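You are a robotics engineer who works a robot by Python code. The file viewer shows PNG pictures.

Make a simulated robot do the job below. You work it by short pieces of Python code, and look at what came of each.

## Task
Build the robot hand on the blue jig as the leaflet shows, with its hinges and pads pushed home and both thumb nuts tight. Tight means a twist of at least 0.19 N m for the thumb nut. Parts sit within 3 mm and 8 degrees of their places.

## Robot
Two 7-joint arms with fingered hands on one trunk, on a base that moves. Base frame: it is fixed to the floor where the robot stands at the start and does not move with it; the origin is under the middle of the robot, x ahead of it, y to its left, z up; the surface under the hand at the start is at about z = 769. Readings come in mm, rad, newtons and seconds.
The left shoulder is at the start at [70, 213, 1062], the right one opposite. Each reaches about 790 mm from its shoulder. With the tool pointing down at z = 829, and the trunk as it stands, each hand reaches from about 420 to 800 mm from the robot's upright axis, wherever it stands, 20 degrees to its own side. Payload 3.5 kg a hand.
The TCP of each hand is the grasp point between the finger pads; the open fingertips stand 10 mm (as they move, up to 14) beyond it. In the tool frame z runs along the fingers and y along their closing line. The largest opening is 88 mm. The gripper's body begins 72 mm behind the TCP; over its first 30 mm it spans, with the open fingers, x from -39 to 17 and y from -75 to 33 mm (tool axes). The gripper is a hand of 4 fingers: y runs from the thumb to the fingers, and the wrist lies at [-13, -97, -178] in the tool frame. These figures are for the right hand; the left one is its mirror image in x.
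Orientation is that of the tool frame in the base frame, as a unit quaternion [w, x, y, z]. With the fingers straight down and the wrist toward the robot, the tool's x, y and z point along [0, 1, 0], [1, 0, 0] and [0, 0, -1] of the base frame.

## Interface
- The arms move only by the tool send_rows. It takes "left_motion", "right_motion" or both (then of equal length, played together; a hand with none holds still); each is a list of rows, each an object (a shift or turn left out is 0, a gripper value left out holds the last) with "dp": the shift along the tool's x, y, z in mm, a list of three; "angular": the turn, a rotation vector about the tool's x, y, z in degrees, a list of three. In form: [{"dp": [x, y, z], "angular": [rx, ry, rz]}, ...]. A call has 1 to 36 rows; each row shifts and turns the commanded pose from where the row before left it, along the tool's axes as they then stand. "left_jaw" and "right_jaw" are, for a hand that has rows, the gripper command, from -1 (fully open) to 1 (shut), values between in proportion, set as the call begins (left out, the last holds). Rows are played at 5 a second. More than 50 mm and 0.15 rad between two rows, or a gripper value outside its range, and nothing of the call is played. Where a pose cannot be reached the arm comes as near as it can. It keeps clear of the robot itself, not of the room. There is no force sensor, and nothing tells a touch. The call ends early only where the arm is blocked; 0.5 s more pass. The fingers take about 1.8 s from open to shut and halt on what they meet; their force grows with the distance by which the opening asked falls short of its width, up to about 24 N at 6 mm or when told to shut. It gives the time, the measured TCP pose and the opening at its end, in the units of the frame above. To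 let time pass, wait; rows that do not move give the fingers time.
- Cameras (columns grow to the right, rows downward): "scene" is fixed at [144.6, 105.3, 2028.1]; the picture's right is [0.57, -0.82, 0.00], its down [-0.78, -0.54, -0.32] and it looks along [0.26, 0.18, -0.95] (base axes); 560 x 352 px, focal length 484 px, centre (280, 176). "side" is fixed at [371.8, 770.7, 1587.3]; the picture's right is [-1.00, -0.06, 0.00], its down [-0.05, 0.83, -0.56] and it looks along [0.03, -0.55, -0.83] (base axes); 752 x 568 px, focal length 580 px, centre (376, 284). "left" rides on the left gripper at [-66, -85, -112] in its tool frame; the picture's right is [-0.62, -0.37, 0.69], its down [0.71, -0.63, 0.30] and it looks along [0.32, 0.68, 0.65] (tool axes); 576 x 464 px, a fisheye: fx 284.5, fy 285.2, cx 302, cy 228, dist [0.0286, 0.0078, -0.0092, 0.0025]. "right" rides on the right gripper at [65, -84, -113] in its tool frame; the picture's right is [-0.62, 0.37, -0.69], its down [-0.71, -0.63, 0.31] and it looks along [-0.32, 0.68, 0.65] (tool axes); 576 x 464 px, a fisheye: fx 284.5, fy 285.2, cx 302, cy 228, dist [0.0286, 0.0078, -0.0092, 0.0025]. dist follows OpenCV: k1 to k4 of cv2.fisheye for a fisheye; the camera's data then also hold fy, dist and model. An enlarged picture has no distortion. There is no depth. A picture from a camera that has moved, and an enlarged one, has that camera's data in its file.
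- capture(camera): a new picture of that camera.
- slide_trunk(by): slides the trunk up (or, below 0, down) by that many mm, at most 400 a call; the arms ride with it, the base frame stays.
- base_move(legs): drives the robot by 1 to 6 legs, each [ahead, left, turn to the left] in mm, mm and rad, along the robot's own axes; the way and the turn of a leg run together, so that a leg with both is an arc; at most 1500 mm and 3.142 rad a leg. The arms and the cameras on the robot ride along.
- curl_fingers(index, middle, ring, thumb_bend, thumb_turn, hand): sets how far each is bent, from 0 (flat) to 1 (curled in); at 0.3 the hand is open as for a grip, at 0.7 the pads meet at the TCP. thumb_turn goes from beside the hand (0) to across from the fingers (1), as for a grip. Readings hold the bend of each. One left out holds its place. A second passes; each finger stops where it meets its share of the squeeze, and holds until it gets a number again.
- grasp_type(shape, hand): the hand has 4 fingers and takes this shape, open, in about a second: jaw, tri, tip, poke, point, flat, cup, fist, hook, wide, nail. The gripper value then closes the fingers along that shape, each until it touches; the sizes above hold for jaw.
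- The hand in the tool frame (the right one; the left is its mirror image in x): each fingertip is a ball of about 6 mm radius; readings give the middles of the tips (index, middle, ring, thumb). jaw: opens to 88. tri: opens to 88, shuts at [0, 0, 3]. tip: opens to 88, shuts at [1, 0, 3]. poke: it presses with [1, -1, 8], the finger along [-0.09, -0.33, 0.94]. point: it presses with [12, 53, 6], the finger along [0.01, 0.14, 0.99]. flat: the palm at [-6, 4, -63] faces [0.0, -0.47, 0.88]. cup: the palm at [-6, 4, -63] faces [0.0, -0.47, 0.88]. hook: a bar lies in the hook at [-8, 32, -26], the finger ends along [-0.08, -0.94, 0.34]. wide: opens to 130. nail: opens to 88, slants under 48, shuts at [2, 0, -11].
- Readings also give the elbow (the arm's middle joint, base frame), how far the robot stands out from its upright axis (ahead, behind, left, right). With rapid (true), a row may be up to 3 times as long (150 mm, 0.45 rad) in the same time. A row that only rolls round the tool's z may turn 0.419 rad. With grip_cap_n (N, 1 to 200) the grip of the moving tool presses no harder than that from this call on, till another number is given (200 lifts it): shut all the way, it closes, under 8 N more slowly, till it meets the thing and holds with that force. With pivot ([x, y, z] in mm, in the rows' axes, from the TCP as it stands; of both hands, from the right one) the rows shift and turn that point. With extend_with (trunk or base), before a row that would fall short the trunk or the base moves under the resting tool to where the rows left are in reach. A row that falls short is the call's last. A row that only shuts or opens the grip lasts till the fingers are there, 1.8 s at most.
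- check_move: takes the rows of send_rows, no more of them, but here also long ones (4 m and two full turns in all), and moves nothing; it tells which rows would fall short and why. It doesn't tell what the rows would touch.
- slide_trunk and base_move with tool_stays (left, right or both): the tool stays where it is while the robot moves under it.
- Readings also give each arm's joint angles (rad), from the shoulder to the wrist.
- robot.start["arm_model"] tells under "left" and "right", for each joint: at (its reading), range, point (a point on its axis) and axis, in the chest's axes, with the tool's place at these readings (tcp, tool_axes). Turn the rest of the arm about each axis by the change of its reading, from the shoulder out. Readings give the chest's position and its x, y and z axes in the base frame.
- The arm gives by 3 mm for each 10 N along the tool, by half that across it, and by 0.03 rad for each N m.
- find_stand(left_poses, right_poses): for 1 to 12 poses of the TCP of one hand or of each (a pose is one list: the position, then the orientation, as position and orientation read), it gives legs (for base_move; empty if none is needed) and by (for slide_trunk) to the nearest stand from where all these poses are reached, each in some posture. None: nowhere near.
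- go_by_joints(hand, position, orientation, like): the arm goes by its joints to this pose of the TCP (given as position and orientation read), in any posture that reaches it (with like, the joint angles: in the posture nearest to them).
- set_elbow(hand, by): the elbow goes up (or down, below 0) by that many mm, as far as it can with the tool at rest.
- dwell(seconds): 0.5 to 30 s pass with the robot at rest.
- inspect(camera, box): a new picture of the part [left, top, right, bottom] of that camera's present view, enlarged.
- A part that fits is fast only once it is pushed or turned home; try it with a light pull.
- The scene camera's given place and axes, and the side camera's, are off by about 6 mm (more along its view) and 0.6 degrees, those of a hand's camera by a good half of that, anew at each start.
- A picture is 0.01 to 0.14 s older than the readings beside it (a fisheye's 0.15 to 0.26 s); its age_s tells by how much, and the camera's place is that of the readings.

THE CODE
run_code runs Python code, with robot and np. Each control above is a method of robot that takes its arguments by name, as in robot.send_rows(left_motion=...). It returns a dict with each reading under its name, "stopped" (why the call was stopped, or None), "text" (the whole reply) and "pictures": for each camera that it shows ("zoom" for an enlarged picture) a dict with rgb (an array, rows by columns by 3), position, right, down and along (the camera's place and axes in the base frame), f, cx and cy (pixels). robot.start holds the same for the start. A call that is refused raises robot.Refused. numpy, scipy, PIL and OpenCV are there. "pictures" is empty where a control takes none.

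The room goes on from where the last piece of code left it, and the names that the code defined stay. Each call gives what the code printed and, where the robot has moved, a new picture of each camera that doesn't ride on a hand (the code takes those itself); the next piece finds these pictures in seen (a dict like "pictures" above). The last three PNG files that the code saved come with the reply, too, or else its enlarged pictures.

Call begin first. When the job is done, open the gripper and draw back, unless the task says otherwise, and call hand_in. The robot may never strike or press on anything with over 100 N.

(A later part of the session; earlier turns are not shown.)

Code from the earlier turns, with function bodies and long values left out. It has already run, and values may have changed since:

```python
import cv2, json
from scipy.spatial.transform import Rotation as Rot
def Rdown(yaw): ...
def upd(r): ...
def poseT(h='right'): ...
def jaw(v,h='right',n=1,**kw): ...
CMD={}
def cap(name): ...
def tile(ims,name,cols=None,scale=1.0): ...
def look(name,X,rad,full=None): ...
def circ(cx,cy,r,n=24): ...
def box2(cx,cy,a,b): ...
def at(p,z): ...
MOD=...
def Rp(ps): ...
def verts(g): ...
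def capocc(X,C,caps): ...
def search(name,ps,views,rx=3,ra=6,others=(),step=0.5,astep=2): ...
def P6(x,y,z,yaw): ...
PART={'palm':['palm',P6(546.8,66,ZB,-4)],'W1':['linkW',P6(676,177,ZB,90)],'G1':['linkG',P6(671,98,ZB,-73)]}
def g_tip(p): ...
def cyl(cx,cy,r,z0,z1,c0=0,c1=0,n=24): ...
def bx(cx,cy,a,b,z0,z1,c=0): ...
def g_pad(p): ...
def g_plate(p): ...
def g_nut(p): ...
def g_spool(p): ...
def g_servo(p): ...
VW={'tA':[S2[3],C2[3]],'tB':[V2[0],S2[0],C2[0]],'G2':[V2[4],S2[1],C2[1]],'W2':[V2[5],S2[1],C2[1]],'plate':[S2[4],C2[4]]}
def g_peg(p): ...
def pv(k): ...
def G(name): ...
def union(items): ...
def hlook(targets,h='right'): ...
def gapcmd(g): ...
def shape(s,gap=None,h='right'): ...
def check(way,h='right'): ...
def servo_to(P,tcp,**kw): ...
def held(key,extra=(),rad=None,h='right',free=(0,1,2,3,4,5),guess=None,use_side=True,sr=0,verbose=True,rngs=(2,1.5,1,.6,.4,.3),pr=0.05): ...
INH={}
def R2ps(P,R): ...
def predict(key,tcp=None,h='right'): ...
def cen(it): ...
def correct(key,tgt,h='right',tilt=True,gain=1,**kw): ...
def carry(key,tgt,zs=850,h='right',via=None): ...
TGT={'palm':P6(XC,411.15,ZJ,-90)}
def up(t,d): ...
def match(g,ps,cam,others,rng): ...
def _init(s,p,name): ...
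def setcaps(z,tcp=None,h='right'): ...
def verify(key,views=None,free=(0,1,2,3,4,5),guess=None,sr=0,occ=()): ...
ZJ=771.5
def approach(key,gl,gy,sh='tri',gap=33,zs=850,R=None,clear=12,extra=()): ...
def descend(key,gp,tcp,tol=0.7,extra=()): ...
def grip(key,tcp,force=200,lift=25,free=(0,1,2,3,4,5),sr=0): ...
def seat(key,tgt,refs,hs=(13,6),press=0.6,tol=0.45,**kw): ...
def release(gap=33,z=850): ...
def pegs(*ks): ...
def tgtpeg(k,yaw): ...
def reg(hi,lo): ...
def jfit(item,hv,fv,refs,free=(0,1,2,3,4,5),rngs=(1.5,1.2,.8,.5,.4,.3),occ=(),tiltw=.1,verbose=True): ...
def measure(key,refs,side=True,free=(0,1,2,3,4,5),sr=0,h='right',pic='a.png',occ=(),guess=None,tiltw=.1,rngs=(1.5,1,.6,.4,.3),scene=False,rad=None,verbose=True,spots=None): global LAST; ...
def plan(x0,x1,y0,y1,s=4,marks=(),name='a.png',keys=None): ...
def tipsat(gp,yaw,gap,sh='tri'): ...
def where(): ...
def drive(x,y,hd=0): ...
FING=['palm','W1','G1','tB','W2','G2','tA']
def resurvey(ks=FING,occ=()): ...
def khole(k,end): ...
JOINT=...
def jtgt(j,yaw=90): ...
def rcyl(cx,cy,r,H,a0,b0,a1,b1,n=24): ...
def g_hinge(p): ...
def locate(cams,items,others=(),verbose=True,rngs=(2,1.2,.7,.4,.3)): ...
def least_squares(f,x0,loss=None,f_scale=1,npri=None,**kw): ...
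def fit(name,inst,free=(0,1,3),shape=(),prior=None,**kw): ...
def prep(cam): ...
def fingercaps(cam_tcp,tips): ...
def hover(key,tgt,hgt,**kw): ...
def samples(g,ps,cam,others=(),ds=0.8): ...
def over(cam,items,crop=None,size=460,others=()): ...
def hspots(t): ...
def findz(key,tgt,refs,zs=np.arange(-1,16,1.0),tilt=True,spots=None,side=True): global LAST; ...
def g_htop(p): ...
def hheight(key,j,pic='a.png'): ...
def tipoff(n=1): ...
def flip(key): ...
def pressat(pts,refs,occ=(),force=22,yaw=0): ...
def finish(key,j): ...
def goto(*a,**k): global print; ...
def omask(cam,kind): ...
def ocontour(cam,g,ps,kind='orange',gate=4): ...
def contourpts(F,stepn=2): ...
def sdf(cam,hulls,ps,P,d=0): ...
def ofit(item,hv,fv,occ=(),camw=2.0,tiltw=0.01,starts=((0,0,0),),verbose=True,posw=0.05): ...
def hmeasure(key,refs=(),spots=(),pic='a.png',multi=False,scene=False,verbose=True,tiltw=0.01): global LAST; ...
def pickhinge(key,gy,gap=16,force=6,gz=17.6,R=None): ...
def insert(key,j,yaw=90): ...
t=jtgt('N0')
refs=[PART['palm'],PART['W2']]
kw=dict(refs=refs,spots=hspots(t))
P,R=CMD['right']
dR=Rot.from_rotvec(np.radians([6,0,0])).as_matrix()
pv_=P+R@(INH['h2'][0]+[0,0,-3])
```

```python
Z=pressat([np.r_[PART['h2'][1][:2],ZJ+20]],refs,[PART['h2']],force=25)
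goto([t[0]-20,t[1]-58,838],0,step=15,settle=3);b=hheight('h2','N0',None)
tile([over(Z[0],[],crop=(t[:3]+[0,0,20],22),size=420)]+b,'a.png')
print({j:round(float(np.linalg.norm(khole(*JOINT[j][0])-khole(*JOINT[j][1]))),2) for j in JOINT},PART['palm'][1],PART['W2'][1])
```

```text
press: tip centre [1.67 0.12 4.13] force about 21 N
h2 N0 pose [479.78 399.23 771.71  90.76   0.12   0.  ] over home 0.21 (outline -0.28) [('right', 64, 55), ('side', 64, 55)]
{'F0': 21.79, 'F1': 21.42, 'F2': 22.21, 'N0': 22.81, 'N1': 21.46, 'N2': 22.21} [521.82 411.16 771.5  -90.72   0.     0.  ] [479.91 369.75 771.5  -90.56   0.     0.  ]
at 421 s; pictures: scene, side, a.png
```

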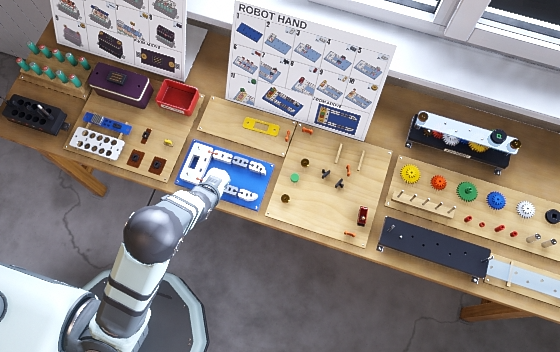

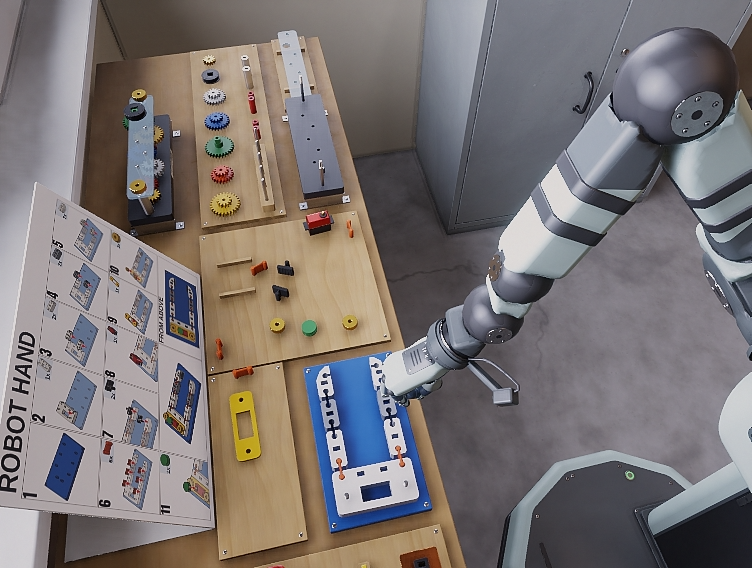

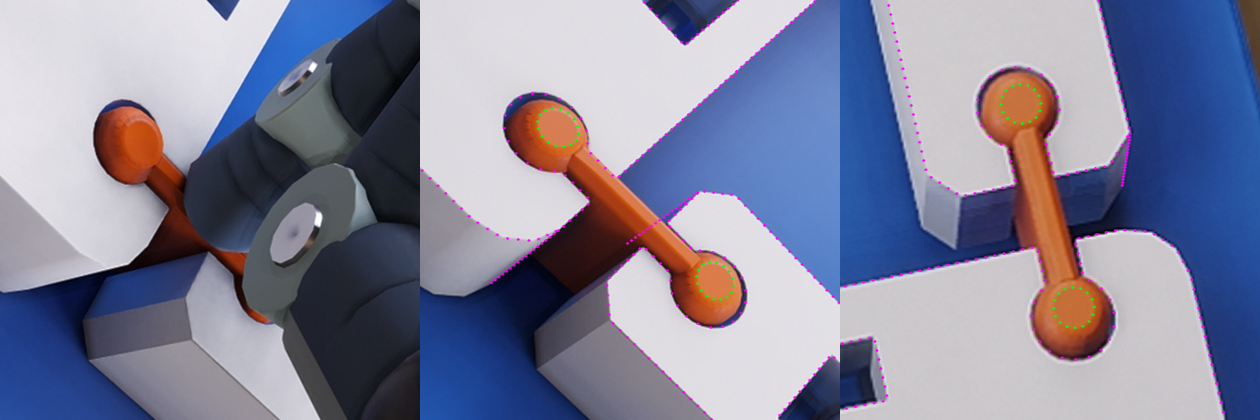

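```python
goto([480,300,870],30)
drive(10,330)
goto([470,20,870],120)
resurvey(['W1','G1','tB','W2','G2','tA'],occ=['h1','h2']);
pickhinge('h3',PART['h3'][1][3]+90)
goto([None,None,860],step=15);goto([480,40,870],10)
drive(50,560)
ok=insert('h3','F1')
```

```text
at [ 11.39 325.33   0.01]
linkW [[563.83, 369.72, 771.5, 89.82, 0.0, 0.0]] [('side', 334, 327), ('side', 100, 98)]
linkG [[564.22, 317.19, 771.5, -89.99, 0.0, 0.0]] [('side', 142, 140), ('side', 308, 303)]
tipB [[564.18, 267.88, 771.5, -90.12, 0.0, 0.0]] [('side', 316, 302)]
linkW [[479.93, 369.75, 771.5, -90.59, 0.0, 0.0]] [('side', 332, 325), ('side', 210, 202)]
linkG [[480.07, 317.19, 771.5, -90.14, 0.0, 0.0]] [('side', 308, 298)]
tipA [[479.95, 267.9, 771.5, -92.46, 0.0, 0.0]] [('side', 317, 293)]
every row is in reach
locate [0.5  0.59 0.11] [(87, 68)] TCP [468.81 -26.37 806.53] yaw -179.83 tcp-cmd [-0.1  -1.65 -0.08]
locate [-0.18 -1.45 -0.18] [(95, 84)] TCP [468.48 -24.67 803.72] yaw -179.82 tcp-cmd [-0.52 -1.6   0.04]
locate [ 0.28 -0.88 -0.33] [(85, 84)] TCP [469.69 -25.55 786.64] yaw -179.83 tcp-cmd [ 0.26 -2.44  0.68]
locate [ 0.45 -1.01 -0.69] [(87, 86)] TCP [469.21 -24.62 787.07] yaw -179.75 tcp-cmd [ 0.57 -2.34  1.75]
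locate [-0.03 -0.14  0.23] [(85, 83)] TCP [468.11 -24.16 784.83] yaw -179.79 tcp-cmd [-0.23 -1.79  0.59]
[[2.2, 4.4, 3.9], [-8.2, -2.0, -48.9], [-21.4, -3.7, -54.3], [-0.1, -6.6, 3.7]]
hinge [469.76 -24.25 791.3  -79.3   -0.24  -5.23] cam [ 0.73  0.32 -0.37] ri on113/171 out0 si on44/72 out0
   in hand [ 1.21 -1.5  16.49] angles [100.52   0.01   5.33] tcp-cmd [-0.06 -0.59  1.54]
at [ 49.93 565.27   0.01]
hinge [563.41 339.   797.2   82.55  -0.99  -2.6 ] cam [-0.03 -0.14  0.05] ri on100/183 out9 si on27/52 out5
   in hand [ 0.76 -0.5  16.41] angles [91.88 -0.41  2.81] tcp-cmd [-1.54 -1.3   0.52]
hinge [564.85 341.53 792.76  91.38  -0.54   0.08] cam [ 0.01 -0.1   0.03] ri on99/176 out0 si on41/57 out0
   in hand [ 0.69 -0.46 16.45] angles [92.2  -0.71  2.72] tcp-cmd [-0.69 -0.6   1.13]
hinge [563.88 341.37 791.91  91.47   0.11   0.03] cam [ 0.   -0.12  0.04] ri on99/175 out0 si on37/62 out0
   in hand [ 0.6  -0.33 16.69] angles [92.34 -0.63  2.92] tcp-cmd [-0.99 -0.1   1.07]
hinge [564.48 340.71 783.38  92.13   0.26  -0.54] cam [ 0.   -0.01  0.  ] ri on48/62 out0 si on3/3 out0
   in hand [ 0.44  0.01 16.88] angles [92.9  -0.47  2.38] tcp-cmd [-0.83 -0.32  1.64]
inserted [ 0.49 -0.25 11.88  0.93  0.26 -0.54]
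at 459 s; pictures: scene, side, b.png, c.png, a.png
```

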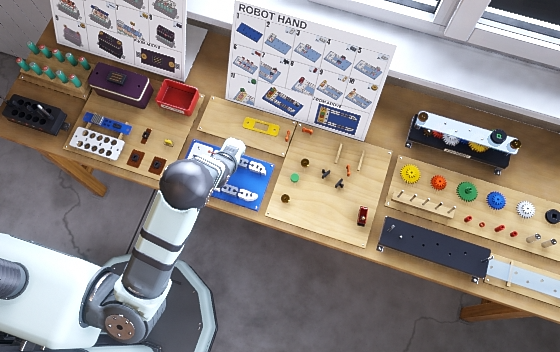

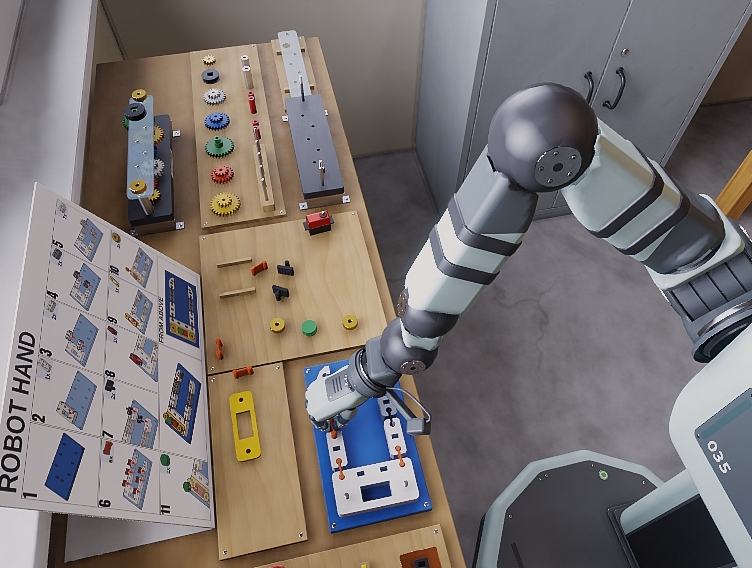

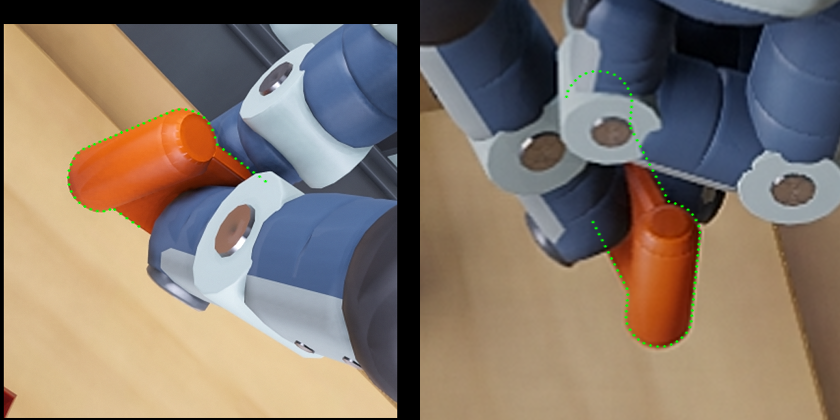

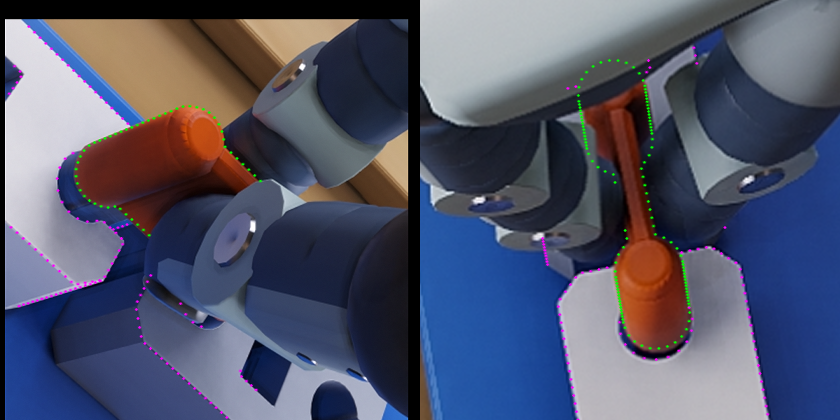

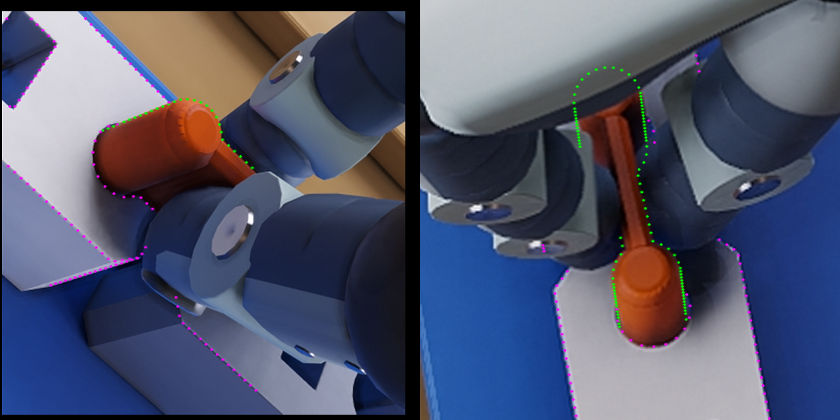

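```python
def pickhinge(key,gy,gap=16,force=6,gz=17.6,R=None):
    gp,tcp,Z=approach(key,[0,0,gz],gy,sh='tip',gap=gap,R=R)
    tcp,Z=descend(key,gp,tcp,tol=1.0)
    ps=PART[key][1];INH[key]=(tcp[1].T@(ps[:3]-tcp[0]),tcp[1].T@Rp(ps));flip(key)
    INH[key]=(INH[key][0]+[0,-1.3,0],Rdown(0).T@Rp(np.array([0,0,0,96,0,5.])))
    jaw(1,grip_cap_n=force);r=upd(robot.dwell(seconds=1))
    goto(dP=[0,0,22],step=6,settle=3)
    hmeasure(key,pic='a.png',multi=True)
def insert(key,j,yaw=90):
    flip(key);t=TGT[key]=jtgt(j,yaw);t[1]-=0.3;refs=[PART[a] for a,b in JOINT[j]];kw=dict(refs=refs,spots=hspots(t))
    carry(key,up(t,25));ps=hmeasure(key,pic=None,multi=True,**kw)
    for i in range(3):
        correct(key,up(t,20.7));ps=hmeasure(key,pic=None,**kw)
        if np.linalg.norm(ps[:2]-t[:2])<0.8 and abs(ps[3]-t[3])<2:break
    d=t[:2]-ps[:2];goto(dP=[d[0]*.7,d[1]*.7,t[2]+11.5-ps[2]],step=2,settle=3);ps=hmeasure(key,tiltw=.05,**kw)
    ok=ps[2]-t[2]<14 and np.abs(ps[4:]).max()<4;print('inserted' if ok else 'NOT inserted',ps-t);return ok
def finish(key,j):
    t=jtgt(j);release(gap=16,z=830);view=[t[0]-20,t[1]-58,838];goto(view,0,settle=3);a=hheight(key,j,None)
    if PART[key][1][2]-ZJ>8: tile(a,'a.png');raise RuntimeError('still high')
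    refs=[PART[a_] for a_,b in JOINT[j]]
    pressat([np.r_[PART[key][1][:2],ZJ+20]],refs,[PART[key]],force=22)
    goto(view,0,step=15,settle=3);b=hheight(key,j,None);tile(b,'b.png',scale=.6)
finish('h3','F1')
goto([560,300,870],50);drive(120,300)
pickhinge('h4',PART['h4'][1][3]+90)
goto([None,None,860],step=15);goto([610,60,870],10)
drive(-10,560)
ok=insert('h4','N1')
```

```text
h3 F1 pose [563.23 341.32 771.86  90.94   0.49   0.  ] over home 0.36 (outline -0.32) [('right', 64, 59), ('side', 64, 51)]
   press: tip centre [0.99 1.07 4.45] force about 19 N
h3 F1 pose [563.7  341.28 771.79  90.05   0.39   0.  ] over home 0.29 (outline -0.40) [('right', 64, 58), ('side', 64, 53)]
at [118.47 297.5    0.01]
every row is in reach
locate [0.76 0.15 0.28] [(94, 89)] TCP [638.1   28.27 808.63] yaw 112.10 tcp-cmd [ 0.25 -0.8   2.03]
locate [ 1.07 -1.63 -0.78] [(88, 84)] TCP [637.41  28.49 803.22] yaw 112.07 tcp-cmd [-0.19 -1.37  1.64]
locate [ 0.92 -0.06  0.21] [(86, 86)] TCP [638.58  28.34 786.22] yaw 112.14 tcp-cmd [ 0.54 -2.1   1.86]
locate [ 0.67 -0.41  0.04] [(82, 82)] TCP [637.35  30.14 785.24] yaw 112.03 tcp-cmd [ 0.05 -1.03  1.1 ]
locate [-0.69 -0.58 -0.39] [(85, 85)] TCP [638.44  28.91 786.06] yaw 112.14 tcp-cmd [ 0.63 -1.18  1.16]
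hinge [ 639.8    27.25  790.68 -150.11   -1.45   -1.33] cam [ 0.68 -0.22  0.1 ] ri on143/176 out0 si on63/90 out0
   in hand [ 0.44 -1.88 17.61] angles [97.78 -0.74  1.45] tcp-cmd [ 1.67 -0.82  1.38]
at [ -9.01 559.4    0.01]
hinge [478.77 340.12 800.11  89.45  -0.56  -0.26] cam [-0.04 -0.11  0.04] ri on127/159 out0 si on32/70 out0
   in hand [ 0.54 -1.59 17.69] angles [96.09 -1.    1.34] tcp-cmd [-1.51 -0.52  3.69]
hinge [480.55 339.72 792.11  92.15  -0.47   0.05] cam [-0.05 -0.11  0.04] ri on113/153 out0 si on33/57 out1
   in hand [ 0.06 -1.22 17.86] angles [97.34 -1.3   1.41] tcp-cmd [-1.23 -0.91  3.77]
hinge [480.28 340.94 791.49  91.15  -0.09   0.64] cam [-0.04 -0.16  0.06] ri on114/153 out0 si on27/59 out0
   in hand [-0.05 -1.   18.02] angles [97.33 -1.37  1.72] tcp-cmd [-0.99 -0.49  3.21]
hinge [479.57 341.26 782.91  91.99   0.09   0.19] cam [ 0.  0. -0.] ri on44/70 out0 si on3/5 out0
   in hand [ 0.06 -0.75 17.97] angles [98.07 -1.17  1.29] tcp-cmd [-1.71 -0.08  3.07]
inserted [-0.35  0.59 11.41  1.02  0.09  0.19]
at 508 s; pictures: scene, side, b.png, a.png
```

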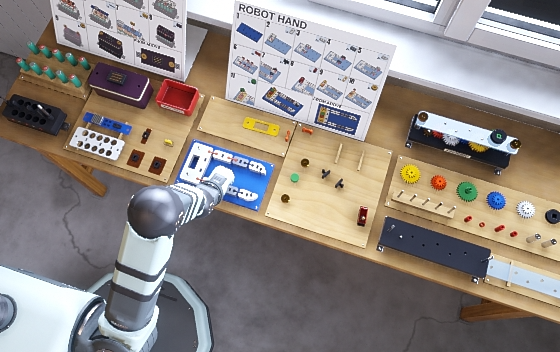

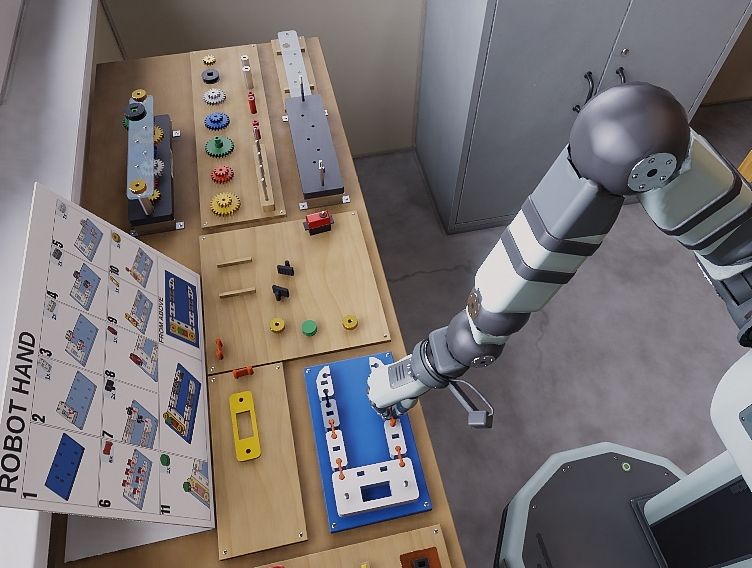

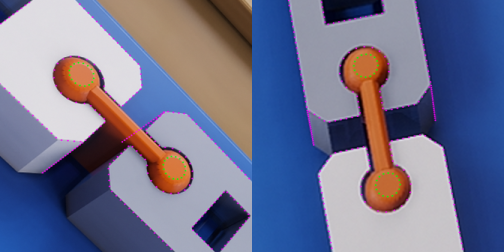

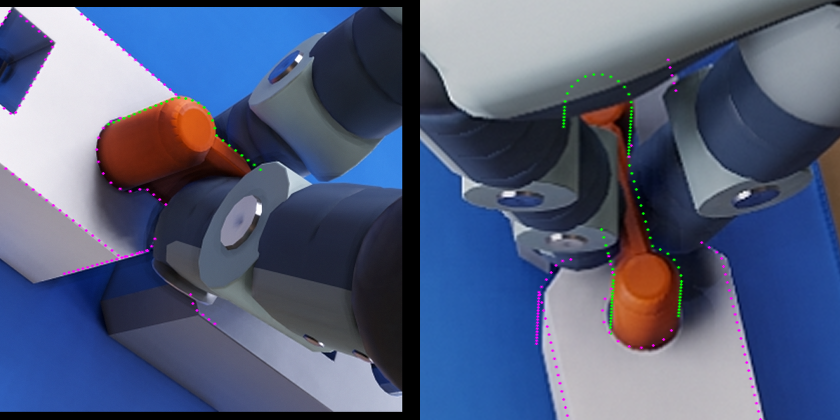

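```python
finish('h4','N1')
_drive=drive
def drive(x,y,hd=0):
    _drive(x,y,hd);CMD['right'][0]=(poseT()[0]+cap('right').tcp[0])/2
goto([520,330,870],0)
a=look('side',[765,170,815],80);b=look('scene',[765,170,815],80)
def warp_plane(cam,x0,sl,s=3):
    ys=270-(np.arange(200*s)+.5)/s;zs=870-(np.arange(100*s)+.5)/s
    Gd=np.stack(np.broadcast_arrays((x0+sl*(zs-768))[:,None],ys[None,:],zs[:,None]),-1);uv=(cam.proj(Gd)-.5).astype(np.float32)
    return cv2.remap(cv2.cvtColor(cam.rgb,cv2.COLOR_RGB2GRAY),uv[...,0],uv[...,1],cv2.INTER_LINEAR).astype(np.float32)
def hp(i): return cv2.GaussianBlur(i,(0,0),2)-cv2.GaussianBlur(i,(0,0),10)
best=[]
for x0 in np.arange(725,760,1.5):
    for sl in np.arange(.45,.7,.025):
        A,B=hp(warp_plane(a,x0,sl,1.5 and 2))[20:-30,40:-40],hp(warp_plane(b,x0,sl,2))[20:-30,40:-40];best.append(((A*B).sum()/np.sqrt((A*A).sum()*(B*B).sum()),x0,sl))
print(sorted(best)[-3:])
```

```text
h4 N1 pose [478.87 341.57 771.72  90.15   0.15   0.  ] over home 0.22 (outline 0.14) [('right', 64, 58), ('side', 64, 52)]
   press: tip centre [ 0.92 -0.92  3.85] force about 17 N
h4 N1 pose [479.51 341.64 771.62  89.45   0.36   0.  ] over home 0.12 (outline -0.17) [('right', 64, 60), ('side', 64, 56)]
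[(np.float32(0.886812), np.float64(743.0), np.float64(0.55)), (np.float32(0.9205961), np.float64(743.0), np.float64(0.5750000000000002)), (np.float32(0.92086565), np.float64(741.5), np.float64(0.6000000000000001))]
at 525 s; pictures: scene, side, b.png
```

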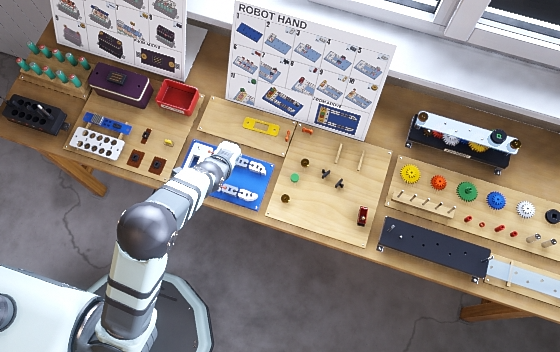

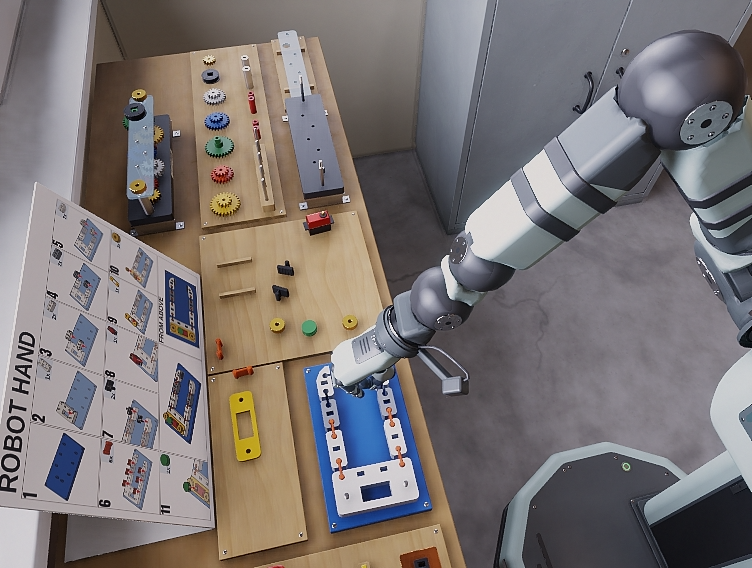

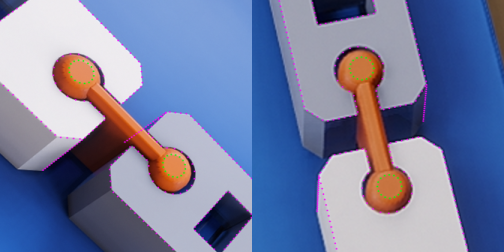

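```python
goto([540,200,870],50);drive(140,470)
def resurvey(ks=FING,occ=()):
    vs=[setcaps(look('side',[521,y,789],55)) for y in(400,300)]+[setcaps(look('side',[521,440,789],55))]*('palm' in ks)
    for k in ks:
        nm,ps=PART[k];o=[(G(PART[o][0]),PART[o][1]) for o in occ];search(nm,ps,vs,0.75,2,o,step=.25,astep=1);q=fit(nm,[[ps,vs]],rngs=(.6,.4),others=o,verbose=False);print(k,ps[:4],q)
    return vs
resurvey(['W2','G1','tB','G2','tA'],occ=['h1','h2','h3','h4']);
pickhinge('h6',PART['h6'][1][3]+90)
goto([None,None,860],step=15);goto([620,230,870],10)
drive(50,510)
ok=insert('h6','F2')
```

```text
at [142.77 469.42   0.01]
W2 [479.86 370.19 771.5  -89.81] [('side', 327, 321), ('side', 202, 196)]
G1 [564.03 317.01 771.5  -90.32] [('side', 135, 134), ('side', 302, 298)]
tB [564.19 267.88 771.5  -90.13] [('side', 317, 300)]
G2 [479.66 316.86 771.5  -90.31] [('side', 302, 295)]
tA [479.94 267.89 771.5  -92.44] [('side', 317, 294)]
every row is in reach
locate [ 0.8  -0.5   0.12] [(97, 88)] TCP [681.   218.78 807.  ] yaw 94.98 tcp-cmd [-1.1  -0.93  0.4 ]
locate [ 1.07 -0.85  0.15] [(93, 89)] TCP [682.9  219.86 801.41] yaw 95.03 tcp-cmd [-0.29 -0.78 -1.79]
locate [-0.14  0.31  0.47] [(86, 86)] TCP [682.51 220.17 787.75] yaw 95.03 tcp-cmd [ 0.12 -0.33 -0.04]
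locate [ 0.26 -0.41  0.1 ] [(86, 85)] TCP [681.96 219.23 785.89] yaw 94.93 tcp-cmd [-0.02 -0.81 -0.16]
hinge [ 681.55  217.5   789.75 -168.68   -2.55   -0.91] cam [ 0.67  0.26 -0.03] ri on157/157 out0 si on39/47 out7
   in hand [-0.68 -1.16 18.39] angles [96.29 -0.92  2.31] tcp-cmd [-1.14 -1.34  0.09]
at [ 51.17 508.7    0.01]
hinge [563.21 292.7  796.27  89.42   1.     2.51] cam [-0.03 -0.14  0.06] ri on100/185 out0 si on41/74 out4
   in hand [ 1.02 -1.16 17.19] angles [94.79  0.24  5.2 ] tcp-cmd [-1.07 -1.49 -1.45]
hinge [564.51 293.41 793.43  90.78  -0.13   0.15] cam [-0.01 -0.14  0.06] ri on104/177 out0 si on36/62 out1
   in hand [ 1.   -1.02 17.07] angles [95.32  0.04  5.17] tcp-cmd [-0.73 -0.72 -0.35]
hinge [563.87 292.24 791.51  90.62  -0.19   0.16] cam [ 0.   -0.09  0.04] ri on102/178 out0 si on32/66 out0
   in hand [ 0.95 -0.97 17.16] angles [95.16  0.01  5.22] tcp-cmd [-0.98 -1.02 -0.95]
hinge [567.99 290.81 786.08  95.44  -8.02 -11.85] cam [-0.    0.14 -0.06] ri on58/81 out16 si on2/8 out10
   in hand [ 0.48  1.53 12.66] angles [100.24  -6.83  -7.42] tcp-cmd [ 0.96 -2.13 -2.58]
NOT inserted [  3.91  -1.84  14.58   4.76  -8.02 -11.85]
at 556 s; pictures: scene, side, a.png
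```

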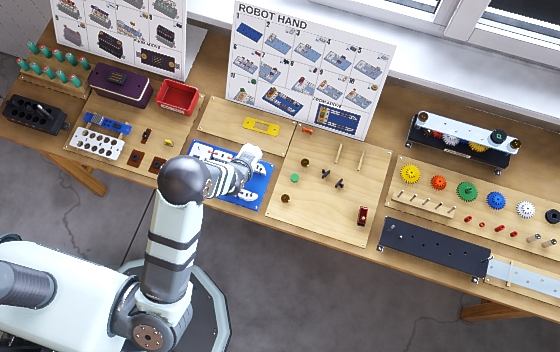

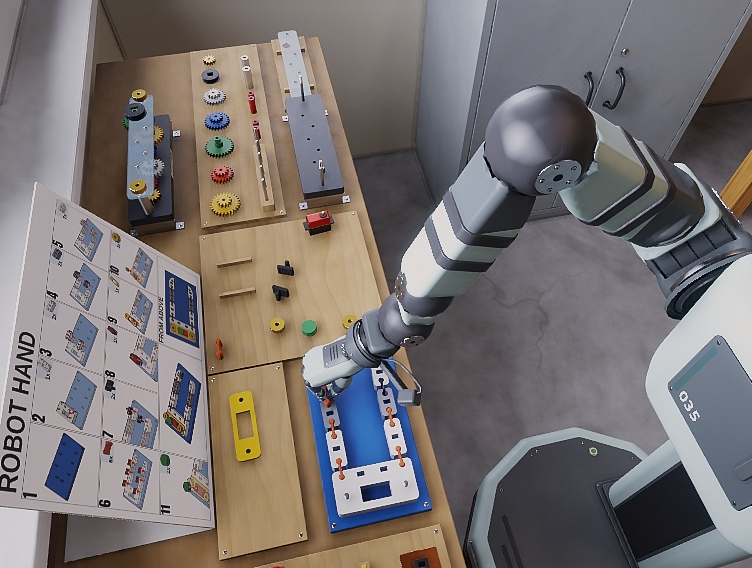

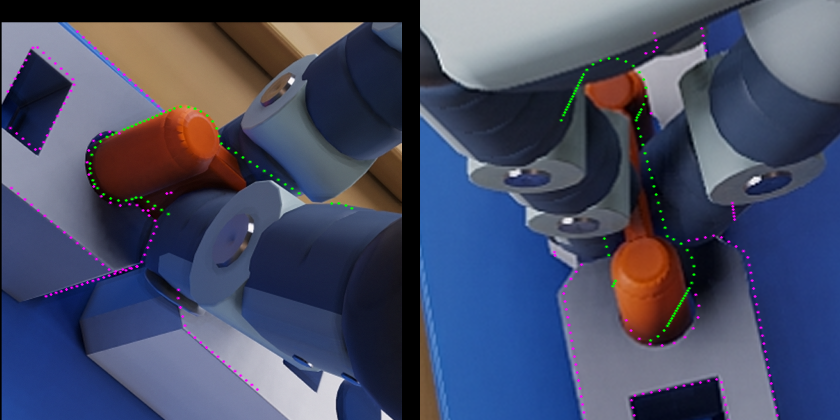

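```python
INH['h6']=(np.array([0.95,-0.97,17.16]),Rdown(0).T@Rp(np.array([0,0,0,95.16,0,5.2])))
t=jtgt('F2');refs=[PART['G1'],PART['tB']]
ps=hmeasure('h6',refs=refs+[PART['W1']],spots=[PART['W1'][1][:3]+[0,-10,18]],tiltw=.1,pic='a.png');print(ps-t)
if ps[2]-t[2]<14 and np.abs(ps[4:]).max()<4: finish('h6','F2')
```

```text
hinge [565.13 292.14 783.82  91.22  -0.52  -0.09] cam [ 0.    0.01 -0.  ] ri on40/64 out0 si on7/8 out0
   in hand [ 0.93 -0.86 17.  ] angles [95.75 -0.31  4.93] tcp-cmd [ 0.05 -1.39 -0.3 ]
[ 1.04 -0.81 12.32  0.54 -0.52 -0.09]
h6 F2 pose [564.19 293.16 771.89  88.99   0.49   0.  ] over home 0.39 (outline -0.11) [('right', 64, 59), ('side', 64, 48)]
   press: tip centre [-0.23  0.21  3.75] force about 17 N
h6 F2 pose [564.19 293.22 771.81  88.93   0.31   0.  ] over home 0.31 (outline 0.06) [('right', 64, 58), ('side', 64, 48)]
at 571 s; pictures: scene, side, a.png, b.png
```

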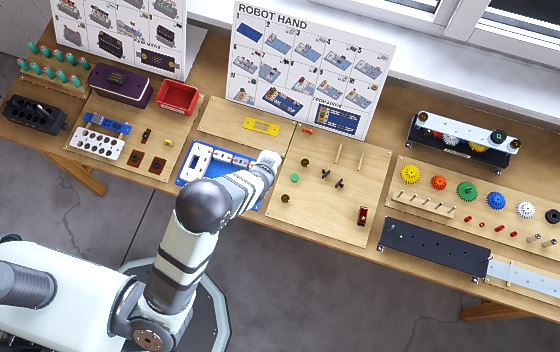

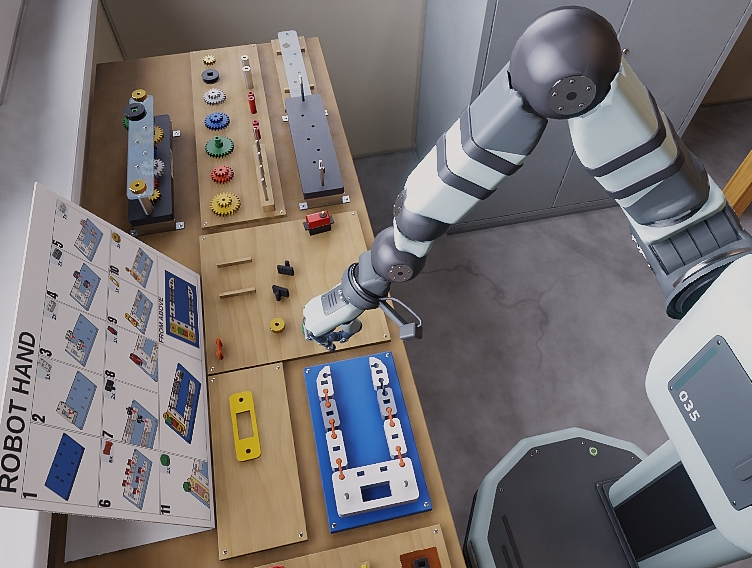

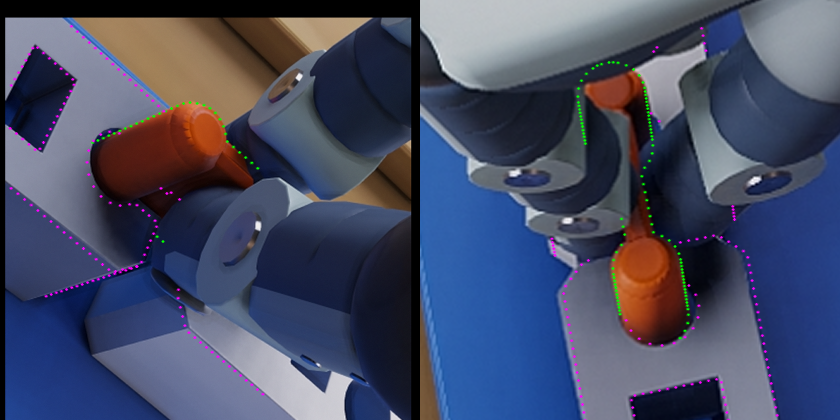

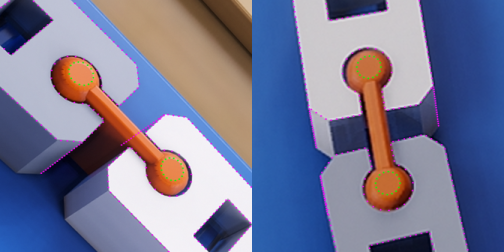

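```python
goto([560,200,870],0);drive(140,420)
resurvey(['G2','tA','tB','G1'],occ=['h1','h2','h3','h4','h6']);
pickhinge('h5',PART['h5'][1][3]-90)
goto([None,None,860],step=15);goto([620,190,870],0)
drive(-10,510)
def insert(key,j,yaw=90,extra=()):
    flip(key);t=TGT[key]=jtgt(j,yaw);t[1]-=0.2;refs=[PART[a] for a,b in JOINT[j]]+[PART[a] for a in extra];kw=dict(refs=refs,spots=hspots(t)+[PART[a][1][:3]+[0,0,18] for a in extra])
    carry(key,up(t,25));ps=hmeasure(key,pic=None,multi=True,**kw)
    for i in range(3):
        correct(key,up(t,20.7));ps=hmeasure(key,pic=None,**kw)
        if np.linalg.norm(ps[:2]-t[:2])<0.8 and abs(ps[3]-t[3])<2:break
    d=t[:2]-ps[:2];goto(dP=[d[0]*.7,d[1]*.7,t[2]+11.5-ps[2]],step=2,settle=3);ps=hmeasure(key,tiltw=.08,**kw)
    ok=ps[2]-t[2]<14 and np.abs(ps[4:]).max()<4;print('inserted' if ok else 'NOT inserted',ps-t);return ok
ok=insert('h5','N2',extra=['W2'])
if ok: finish('h5','N2')
```

```text
at [140.88 418.96   0.01]
G2 [479.66 316.87 771.5  -90.31] [('side', 302, 294)]
tA [479.94 267.89 771.5  -92.44] [('side', 317, 292)]
tB [564.04 267.68 771.5  -91.44] [('side', 313, 301)]
G1 [564.05 316.87 771.5  -88.16] [('side', 119, 116), ('side', 308, 302)]
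every row is in reach
locate [0.63 0.36 0.34] [(90, 83)] TCP [715.11 172.76 806.59] yaw -0.31 tcp-cmd [ 0.38  0.89 -0.02]
locate [0.82 0.44 0.56] [(94, 85)] TCP [714.07 172.49 803.29] yaw -0.33 tcp-cmd [-0.29  1.5  -0.33]
locate [0.92 0.03 0.79] [(83, 81)] TCP [715.83 171.54 785.72] yaw -0.24 tcp-cmd [ 0.81  1.17 -0.61]
locate [ 0.13 -0.09  0.07] [(84, 83)] TCP [714.77 171.68 786.36] yaw -0.31 tcp-cmd [ 0.84  0.97 -0.26]
hinge [711.16 173.46 790.5  100.07  -0.19   7.73] cam [ 0.83  0.54 -0.38] ri on137/143 out0 si on71/85 out0
   in hand [ 1.11 -2.74 17.37] angles [100.39   0.35   7.52] tcp-cmd [ 0.04  1.8  -0.74]
at [-11.78 510.24   0.01]
hinge [479.87 290.72 796.97  85.82  -1.76   0.54] cam [-0.03 -0.14  0.06] ri on120/148 out0 si on36/65 out2
   in hand [ 0.82 -2.77 16.57] angles [93.4  -0.77  7.99] tcp-cmd [-0.05 -1.48 -0.31]
hinge [479.95 291.67 792.52  92.45   0.17   0.32] cam [-0.01  0.11 -0.05] ri on119/148 out0 si on34/67 out3
   in hand [ 0.89 -2.74 16.69] angles [93.7  -0.5   8.23] tcp-cmd [-0.22 -2.52  0.13]
hinge [479.95 292.03 791.44  94.79  -0.37  -0.95] cam [-0.01 -0.05  0.02] ri on124/151 out0 si on40/72 out0
   in hand [ 0.31 -2.48 17.09] angles [96.16 -1.16  6.77] tcp-cmd [-0.48 -2.68 -0.27]
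hinge [480.58 292.85 792.22  92.8    0.05  -0.65] cam [-0.02 -0.09  0.04] ri on119/149 out0 si on38/76 out3
   in hand [ 0.35 -2.52 17.03] angles [96.11 -1.16  6.74] tcp-cmd [-0.09 -2.56 -0.3 ]
hinge [480.62 292.57 783.12  93.64  -0.4   -0.74] cam [ 0.    0.02 -0.01] ri on41/62 out0 si on9/11 out0
   in hand [ 0.34 -2.21 17.05] angles [96.94 -1.31  6.25] tcp-cmd [ 0.12 -2.61 -0.2 ]
inserted [ 0.56 -0.11 11.62  1.16 -0.4  -0.74]
h5 N2 pose [480.21 293.38 771.79  90.18   0.19   0.  ] over home 0.29 (outline -0.23) [('right', 64, 57), ('side', 64, 51)]
   press: tip centre [-0.99  0.49  3.97] force about 19 N
h5 N2 pose [480.15 293.59 771.81  90.34  -0.01   0.  ] over home 0.31 (outline -0.05) [('right', 64, 56), ('side', 64, 53)]
at 615 s; pictures: scene, side, a.png, b.png
```

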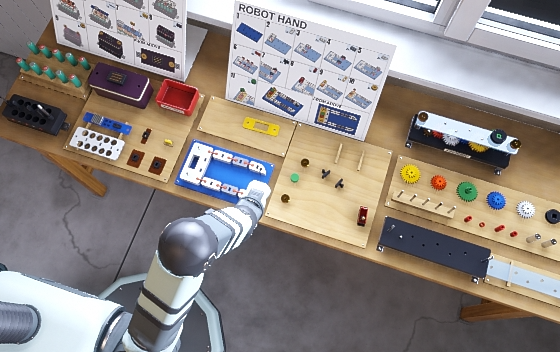

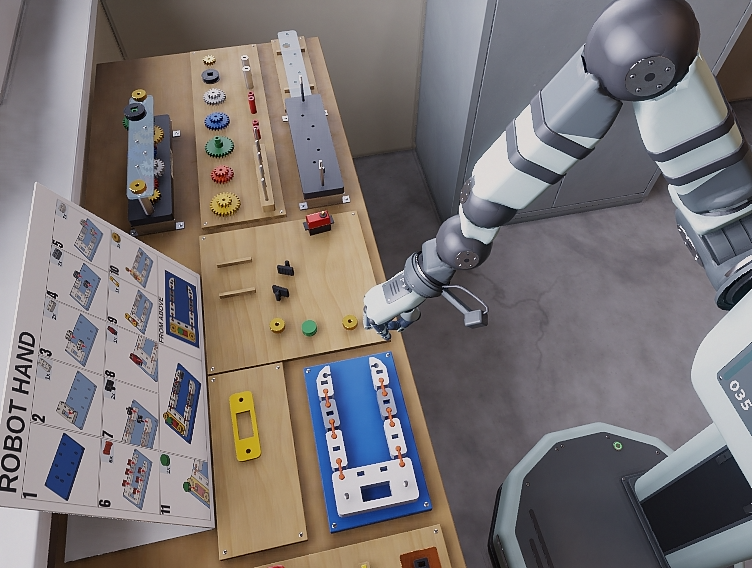

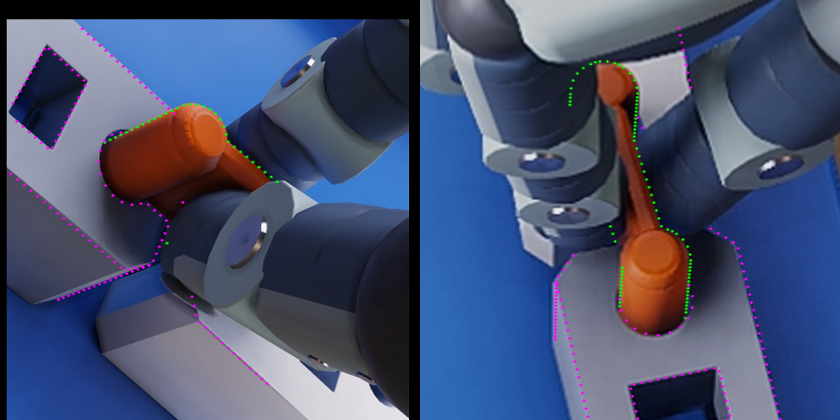

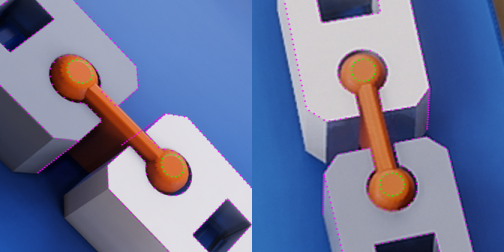

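```python
def g_pad(p): # origin at the pin, x toward the plate
    xm=(p['x0']+p['x1'])/2
    return {'hulls':[rcyl(0,0,p['r'],p['H'],2.1,2.1,1.7,1.7),bx(5,0,10,3,0.3,p['w1'],0.8),bx(xm,0,p['x1']-p['x0'],p['L'],0,p['Hp'],p['c'])],
            'loops':[at(circ(0,0,2.15,16),p['H'])],'ds':0.6,
            'solids':[(circ(0,0,p['r']),[],0,p['H']-1.5),(box2(xm,0,p['x1']-p['x0'],p['L']),[],0,p['H']-.5)]}
MOD['pad'][0]=g_pad
fit('pad',[[PART[k][1],VW[k]] for k in('p1','p2')],shape=['H','x0','x1','L','Hp','c'],rngs=(.8,.6,.4,.4))
goto([500,200,870],-30);drive(150,400)
HK=['h1','h2','h3','h4','h5','h6']
resurvey(['G2','tA','tB','G1'],occ=HK);
goto([600,110,860],-80)
gp,tcp,Z=approach('p1',[5.3,0,17.8],PART['p1'][1][3],gap=28)
tcp,Z=descend('p1',gp,tcp,tol=1.0)
key='p1';INH[key]=(tcp[1].T@(PART[key][1][:3]-tcp[0]),tcp[1].T@Rp(PART[key][1]))
jaw(1,grip_cap_n=6);r=upd(robot.dwell(seconds=1));print(r['right_fingertips'])
goto(dP=[0,0,22],step=6,settle=3)
measure('p1',[],scene=True,tiltw=.03,rngs=(2.5,2,1.5,1,.6,.4))
```

```text
pad [[613.49, 93.73, 768.4, -120.93, 0.0, 0.0], [589.59, 32.57, 768.4, 66.65, 0.0, 0.0]] [('right', 245, 227), ('side', 227, 159), ('scene', 247, 205), ('right', 262, 236), ('side', 233, 191), ('scene', 247, 149)]
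{'H': 19.79, 'x0': 8.52, 'x1': 14.42, 'L': 27.93, 'Hp': 20.12, 'c': 1.09}
at [149.81 400.14   0.01]
G2 [480.01 317.19 771.5  -90.02] [('side', 293, 285)]
tA [479.82 267.91 771.5  -91.62] [('side', 317, 294)]
tB [564.04 267.68 771.5  -91.44] [('side', 312, 302)]
G1 [564.05 316.87 771.5  -88.17] [('side', 119, 116), ('side', 308, 301)]
every row is in reach
locate [ 0.26 -0.63 -0.9 ] [(172, 149)] TCP [610.54  89.92 806.44] yaw -120.68 tcp-cmd [-0.22  0.73 -0.08]
locate [ 0.6  -0.81 -0.18] [(165, 139)] TCP [610.83  88.05 802.54] yaw -120.77 tcp-cmd [-0.15 -0.41 -1.06]
locate [-0.24  0.25 -0.11] [(169, 149)] TCP [610.66  88.63 786.5 ] yaw -120.72 tcp-cmd [-0.25 -0.96 -0.76]
[[7.2, 11.5, 3.0], [-7.3, 13.4, 2.6], [-20.7, -6.3, -52.9], [0.3, -15.0, 2.3]]
pad [ 613.23   95.74  791.32 -115.21    2.12   -0.01] cam [ 0.69  1.26 -0.78] [ 0.01 -0.07 -0.03] ri142/154 si49/139 sc7/9
   in hand [-1.8  -6.84 17.62] tcp-cmd [ 0.42 -0.51 -0.26] gap 16.5
at 631 s; pictures: scene, side, a.png
```

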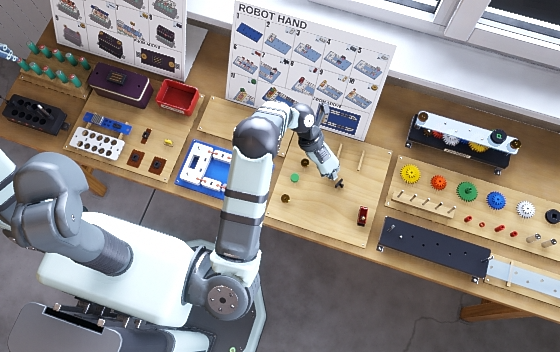

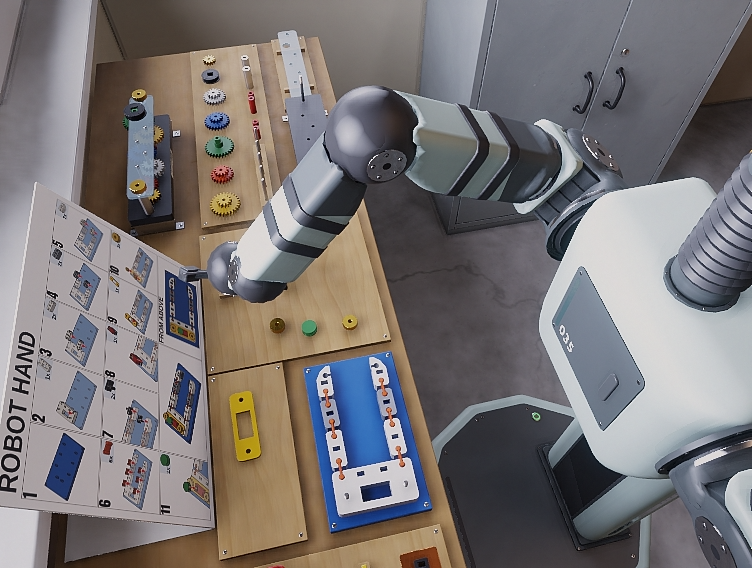

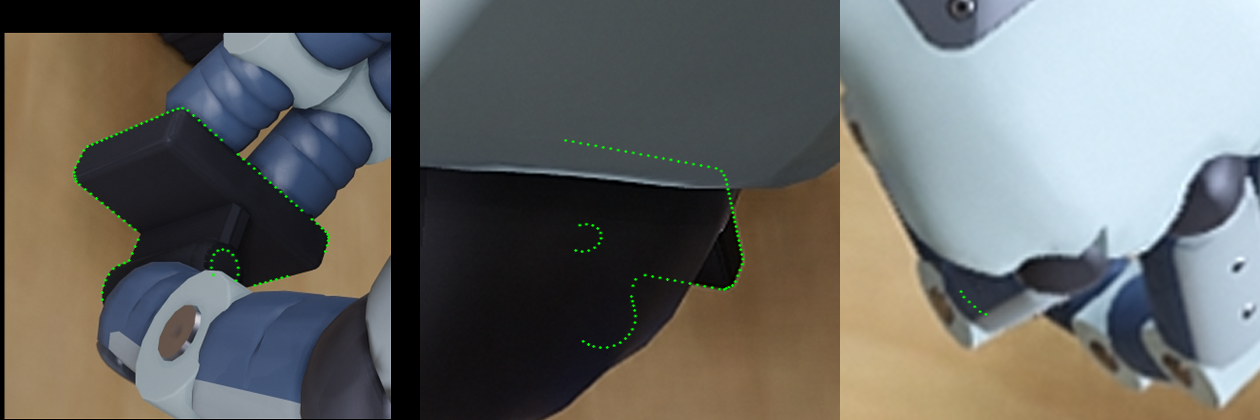

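```python
def padtgt(k):
    ps=PART[k][1];return P6(*khole(k,'P')[:2],ZJ,ps[3]+90*MOD[PART[k][0]][1]['m'])
goto([None,None,860],step=15);goto([600,130,870],-10)
drive(10,470)
t=TGT['p1']=padtgt('tA');print(t)
refs=[PART['tA'],PART['G2'],PART['G1']];kw=dict(tiltw=.03,rngs=(2,1.5,1,.6,.4),spots=[PART['G2'][1][:3]+[0,0,18],PART['G1'][1][:3]+[0,0,18]],occ=[PART['h5']])
carry('p1',up(t,26));ps=measure('p1',refs,pic=None,**kw)
for i in range(3):
    correct('p1',up(t,20.7));ps=measure('p1',refs,**kw)
    if np.linalg.norm(ps[:2]-t[:2])<0.8 and abs(ps[3]-t[3])<2:break
```

```text
at [  8.09 470.56   0.01]
[482.51 256.81 771.5   -1.62   0.     0.  ]
pad [482.14 254.78 797.29  -1.59  -1.61  -2.29] cam [ 0.19 -0.02 -0.38] [-0.07 -0.21  0.02] ri133/145 ri*93/111 ri*285/285 ri*242/264 si124/165
   in hand [-2.26 -6.1  18.72] tcp-cmd [-1.26 -1.27  0.9 ] gap 14.5
pad [483.25 257.12 790.76  -1.71  -0.09  -0.05] cam [ 0.01 -0.01 -0.22] [-0.05 -0.13 -0.11] ri133/146 ri*107/119 ri*289/289 ri*241/264 si136/166
   in hand [-2.2  -6.23 18.55] tcp-cmd [-0.42 -0.97 -0.69] gap 14.5
pad [482.3  256.97 792.17  -1.44   0.35   0.06] cam [ 0.1  -0.03 -0.3 ] [ 0.02 -0.11 -0.02] ri125/144 ri*107/122 ri*281/281 ri*247/264 si148/169
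   in hand [-2.38 -5.99 18.85] tcp-cmd [-0.8  -0.75 -0.43] gap 14.5
at 643 s; pictures: scene, side, a.png
```

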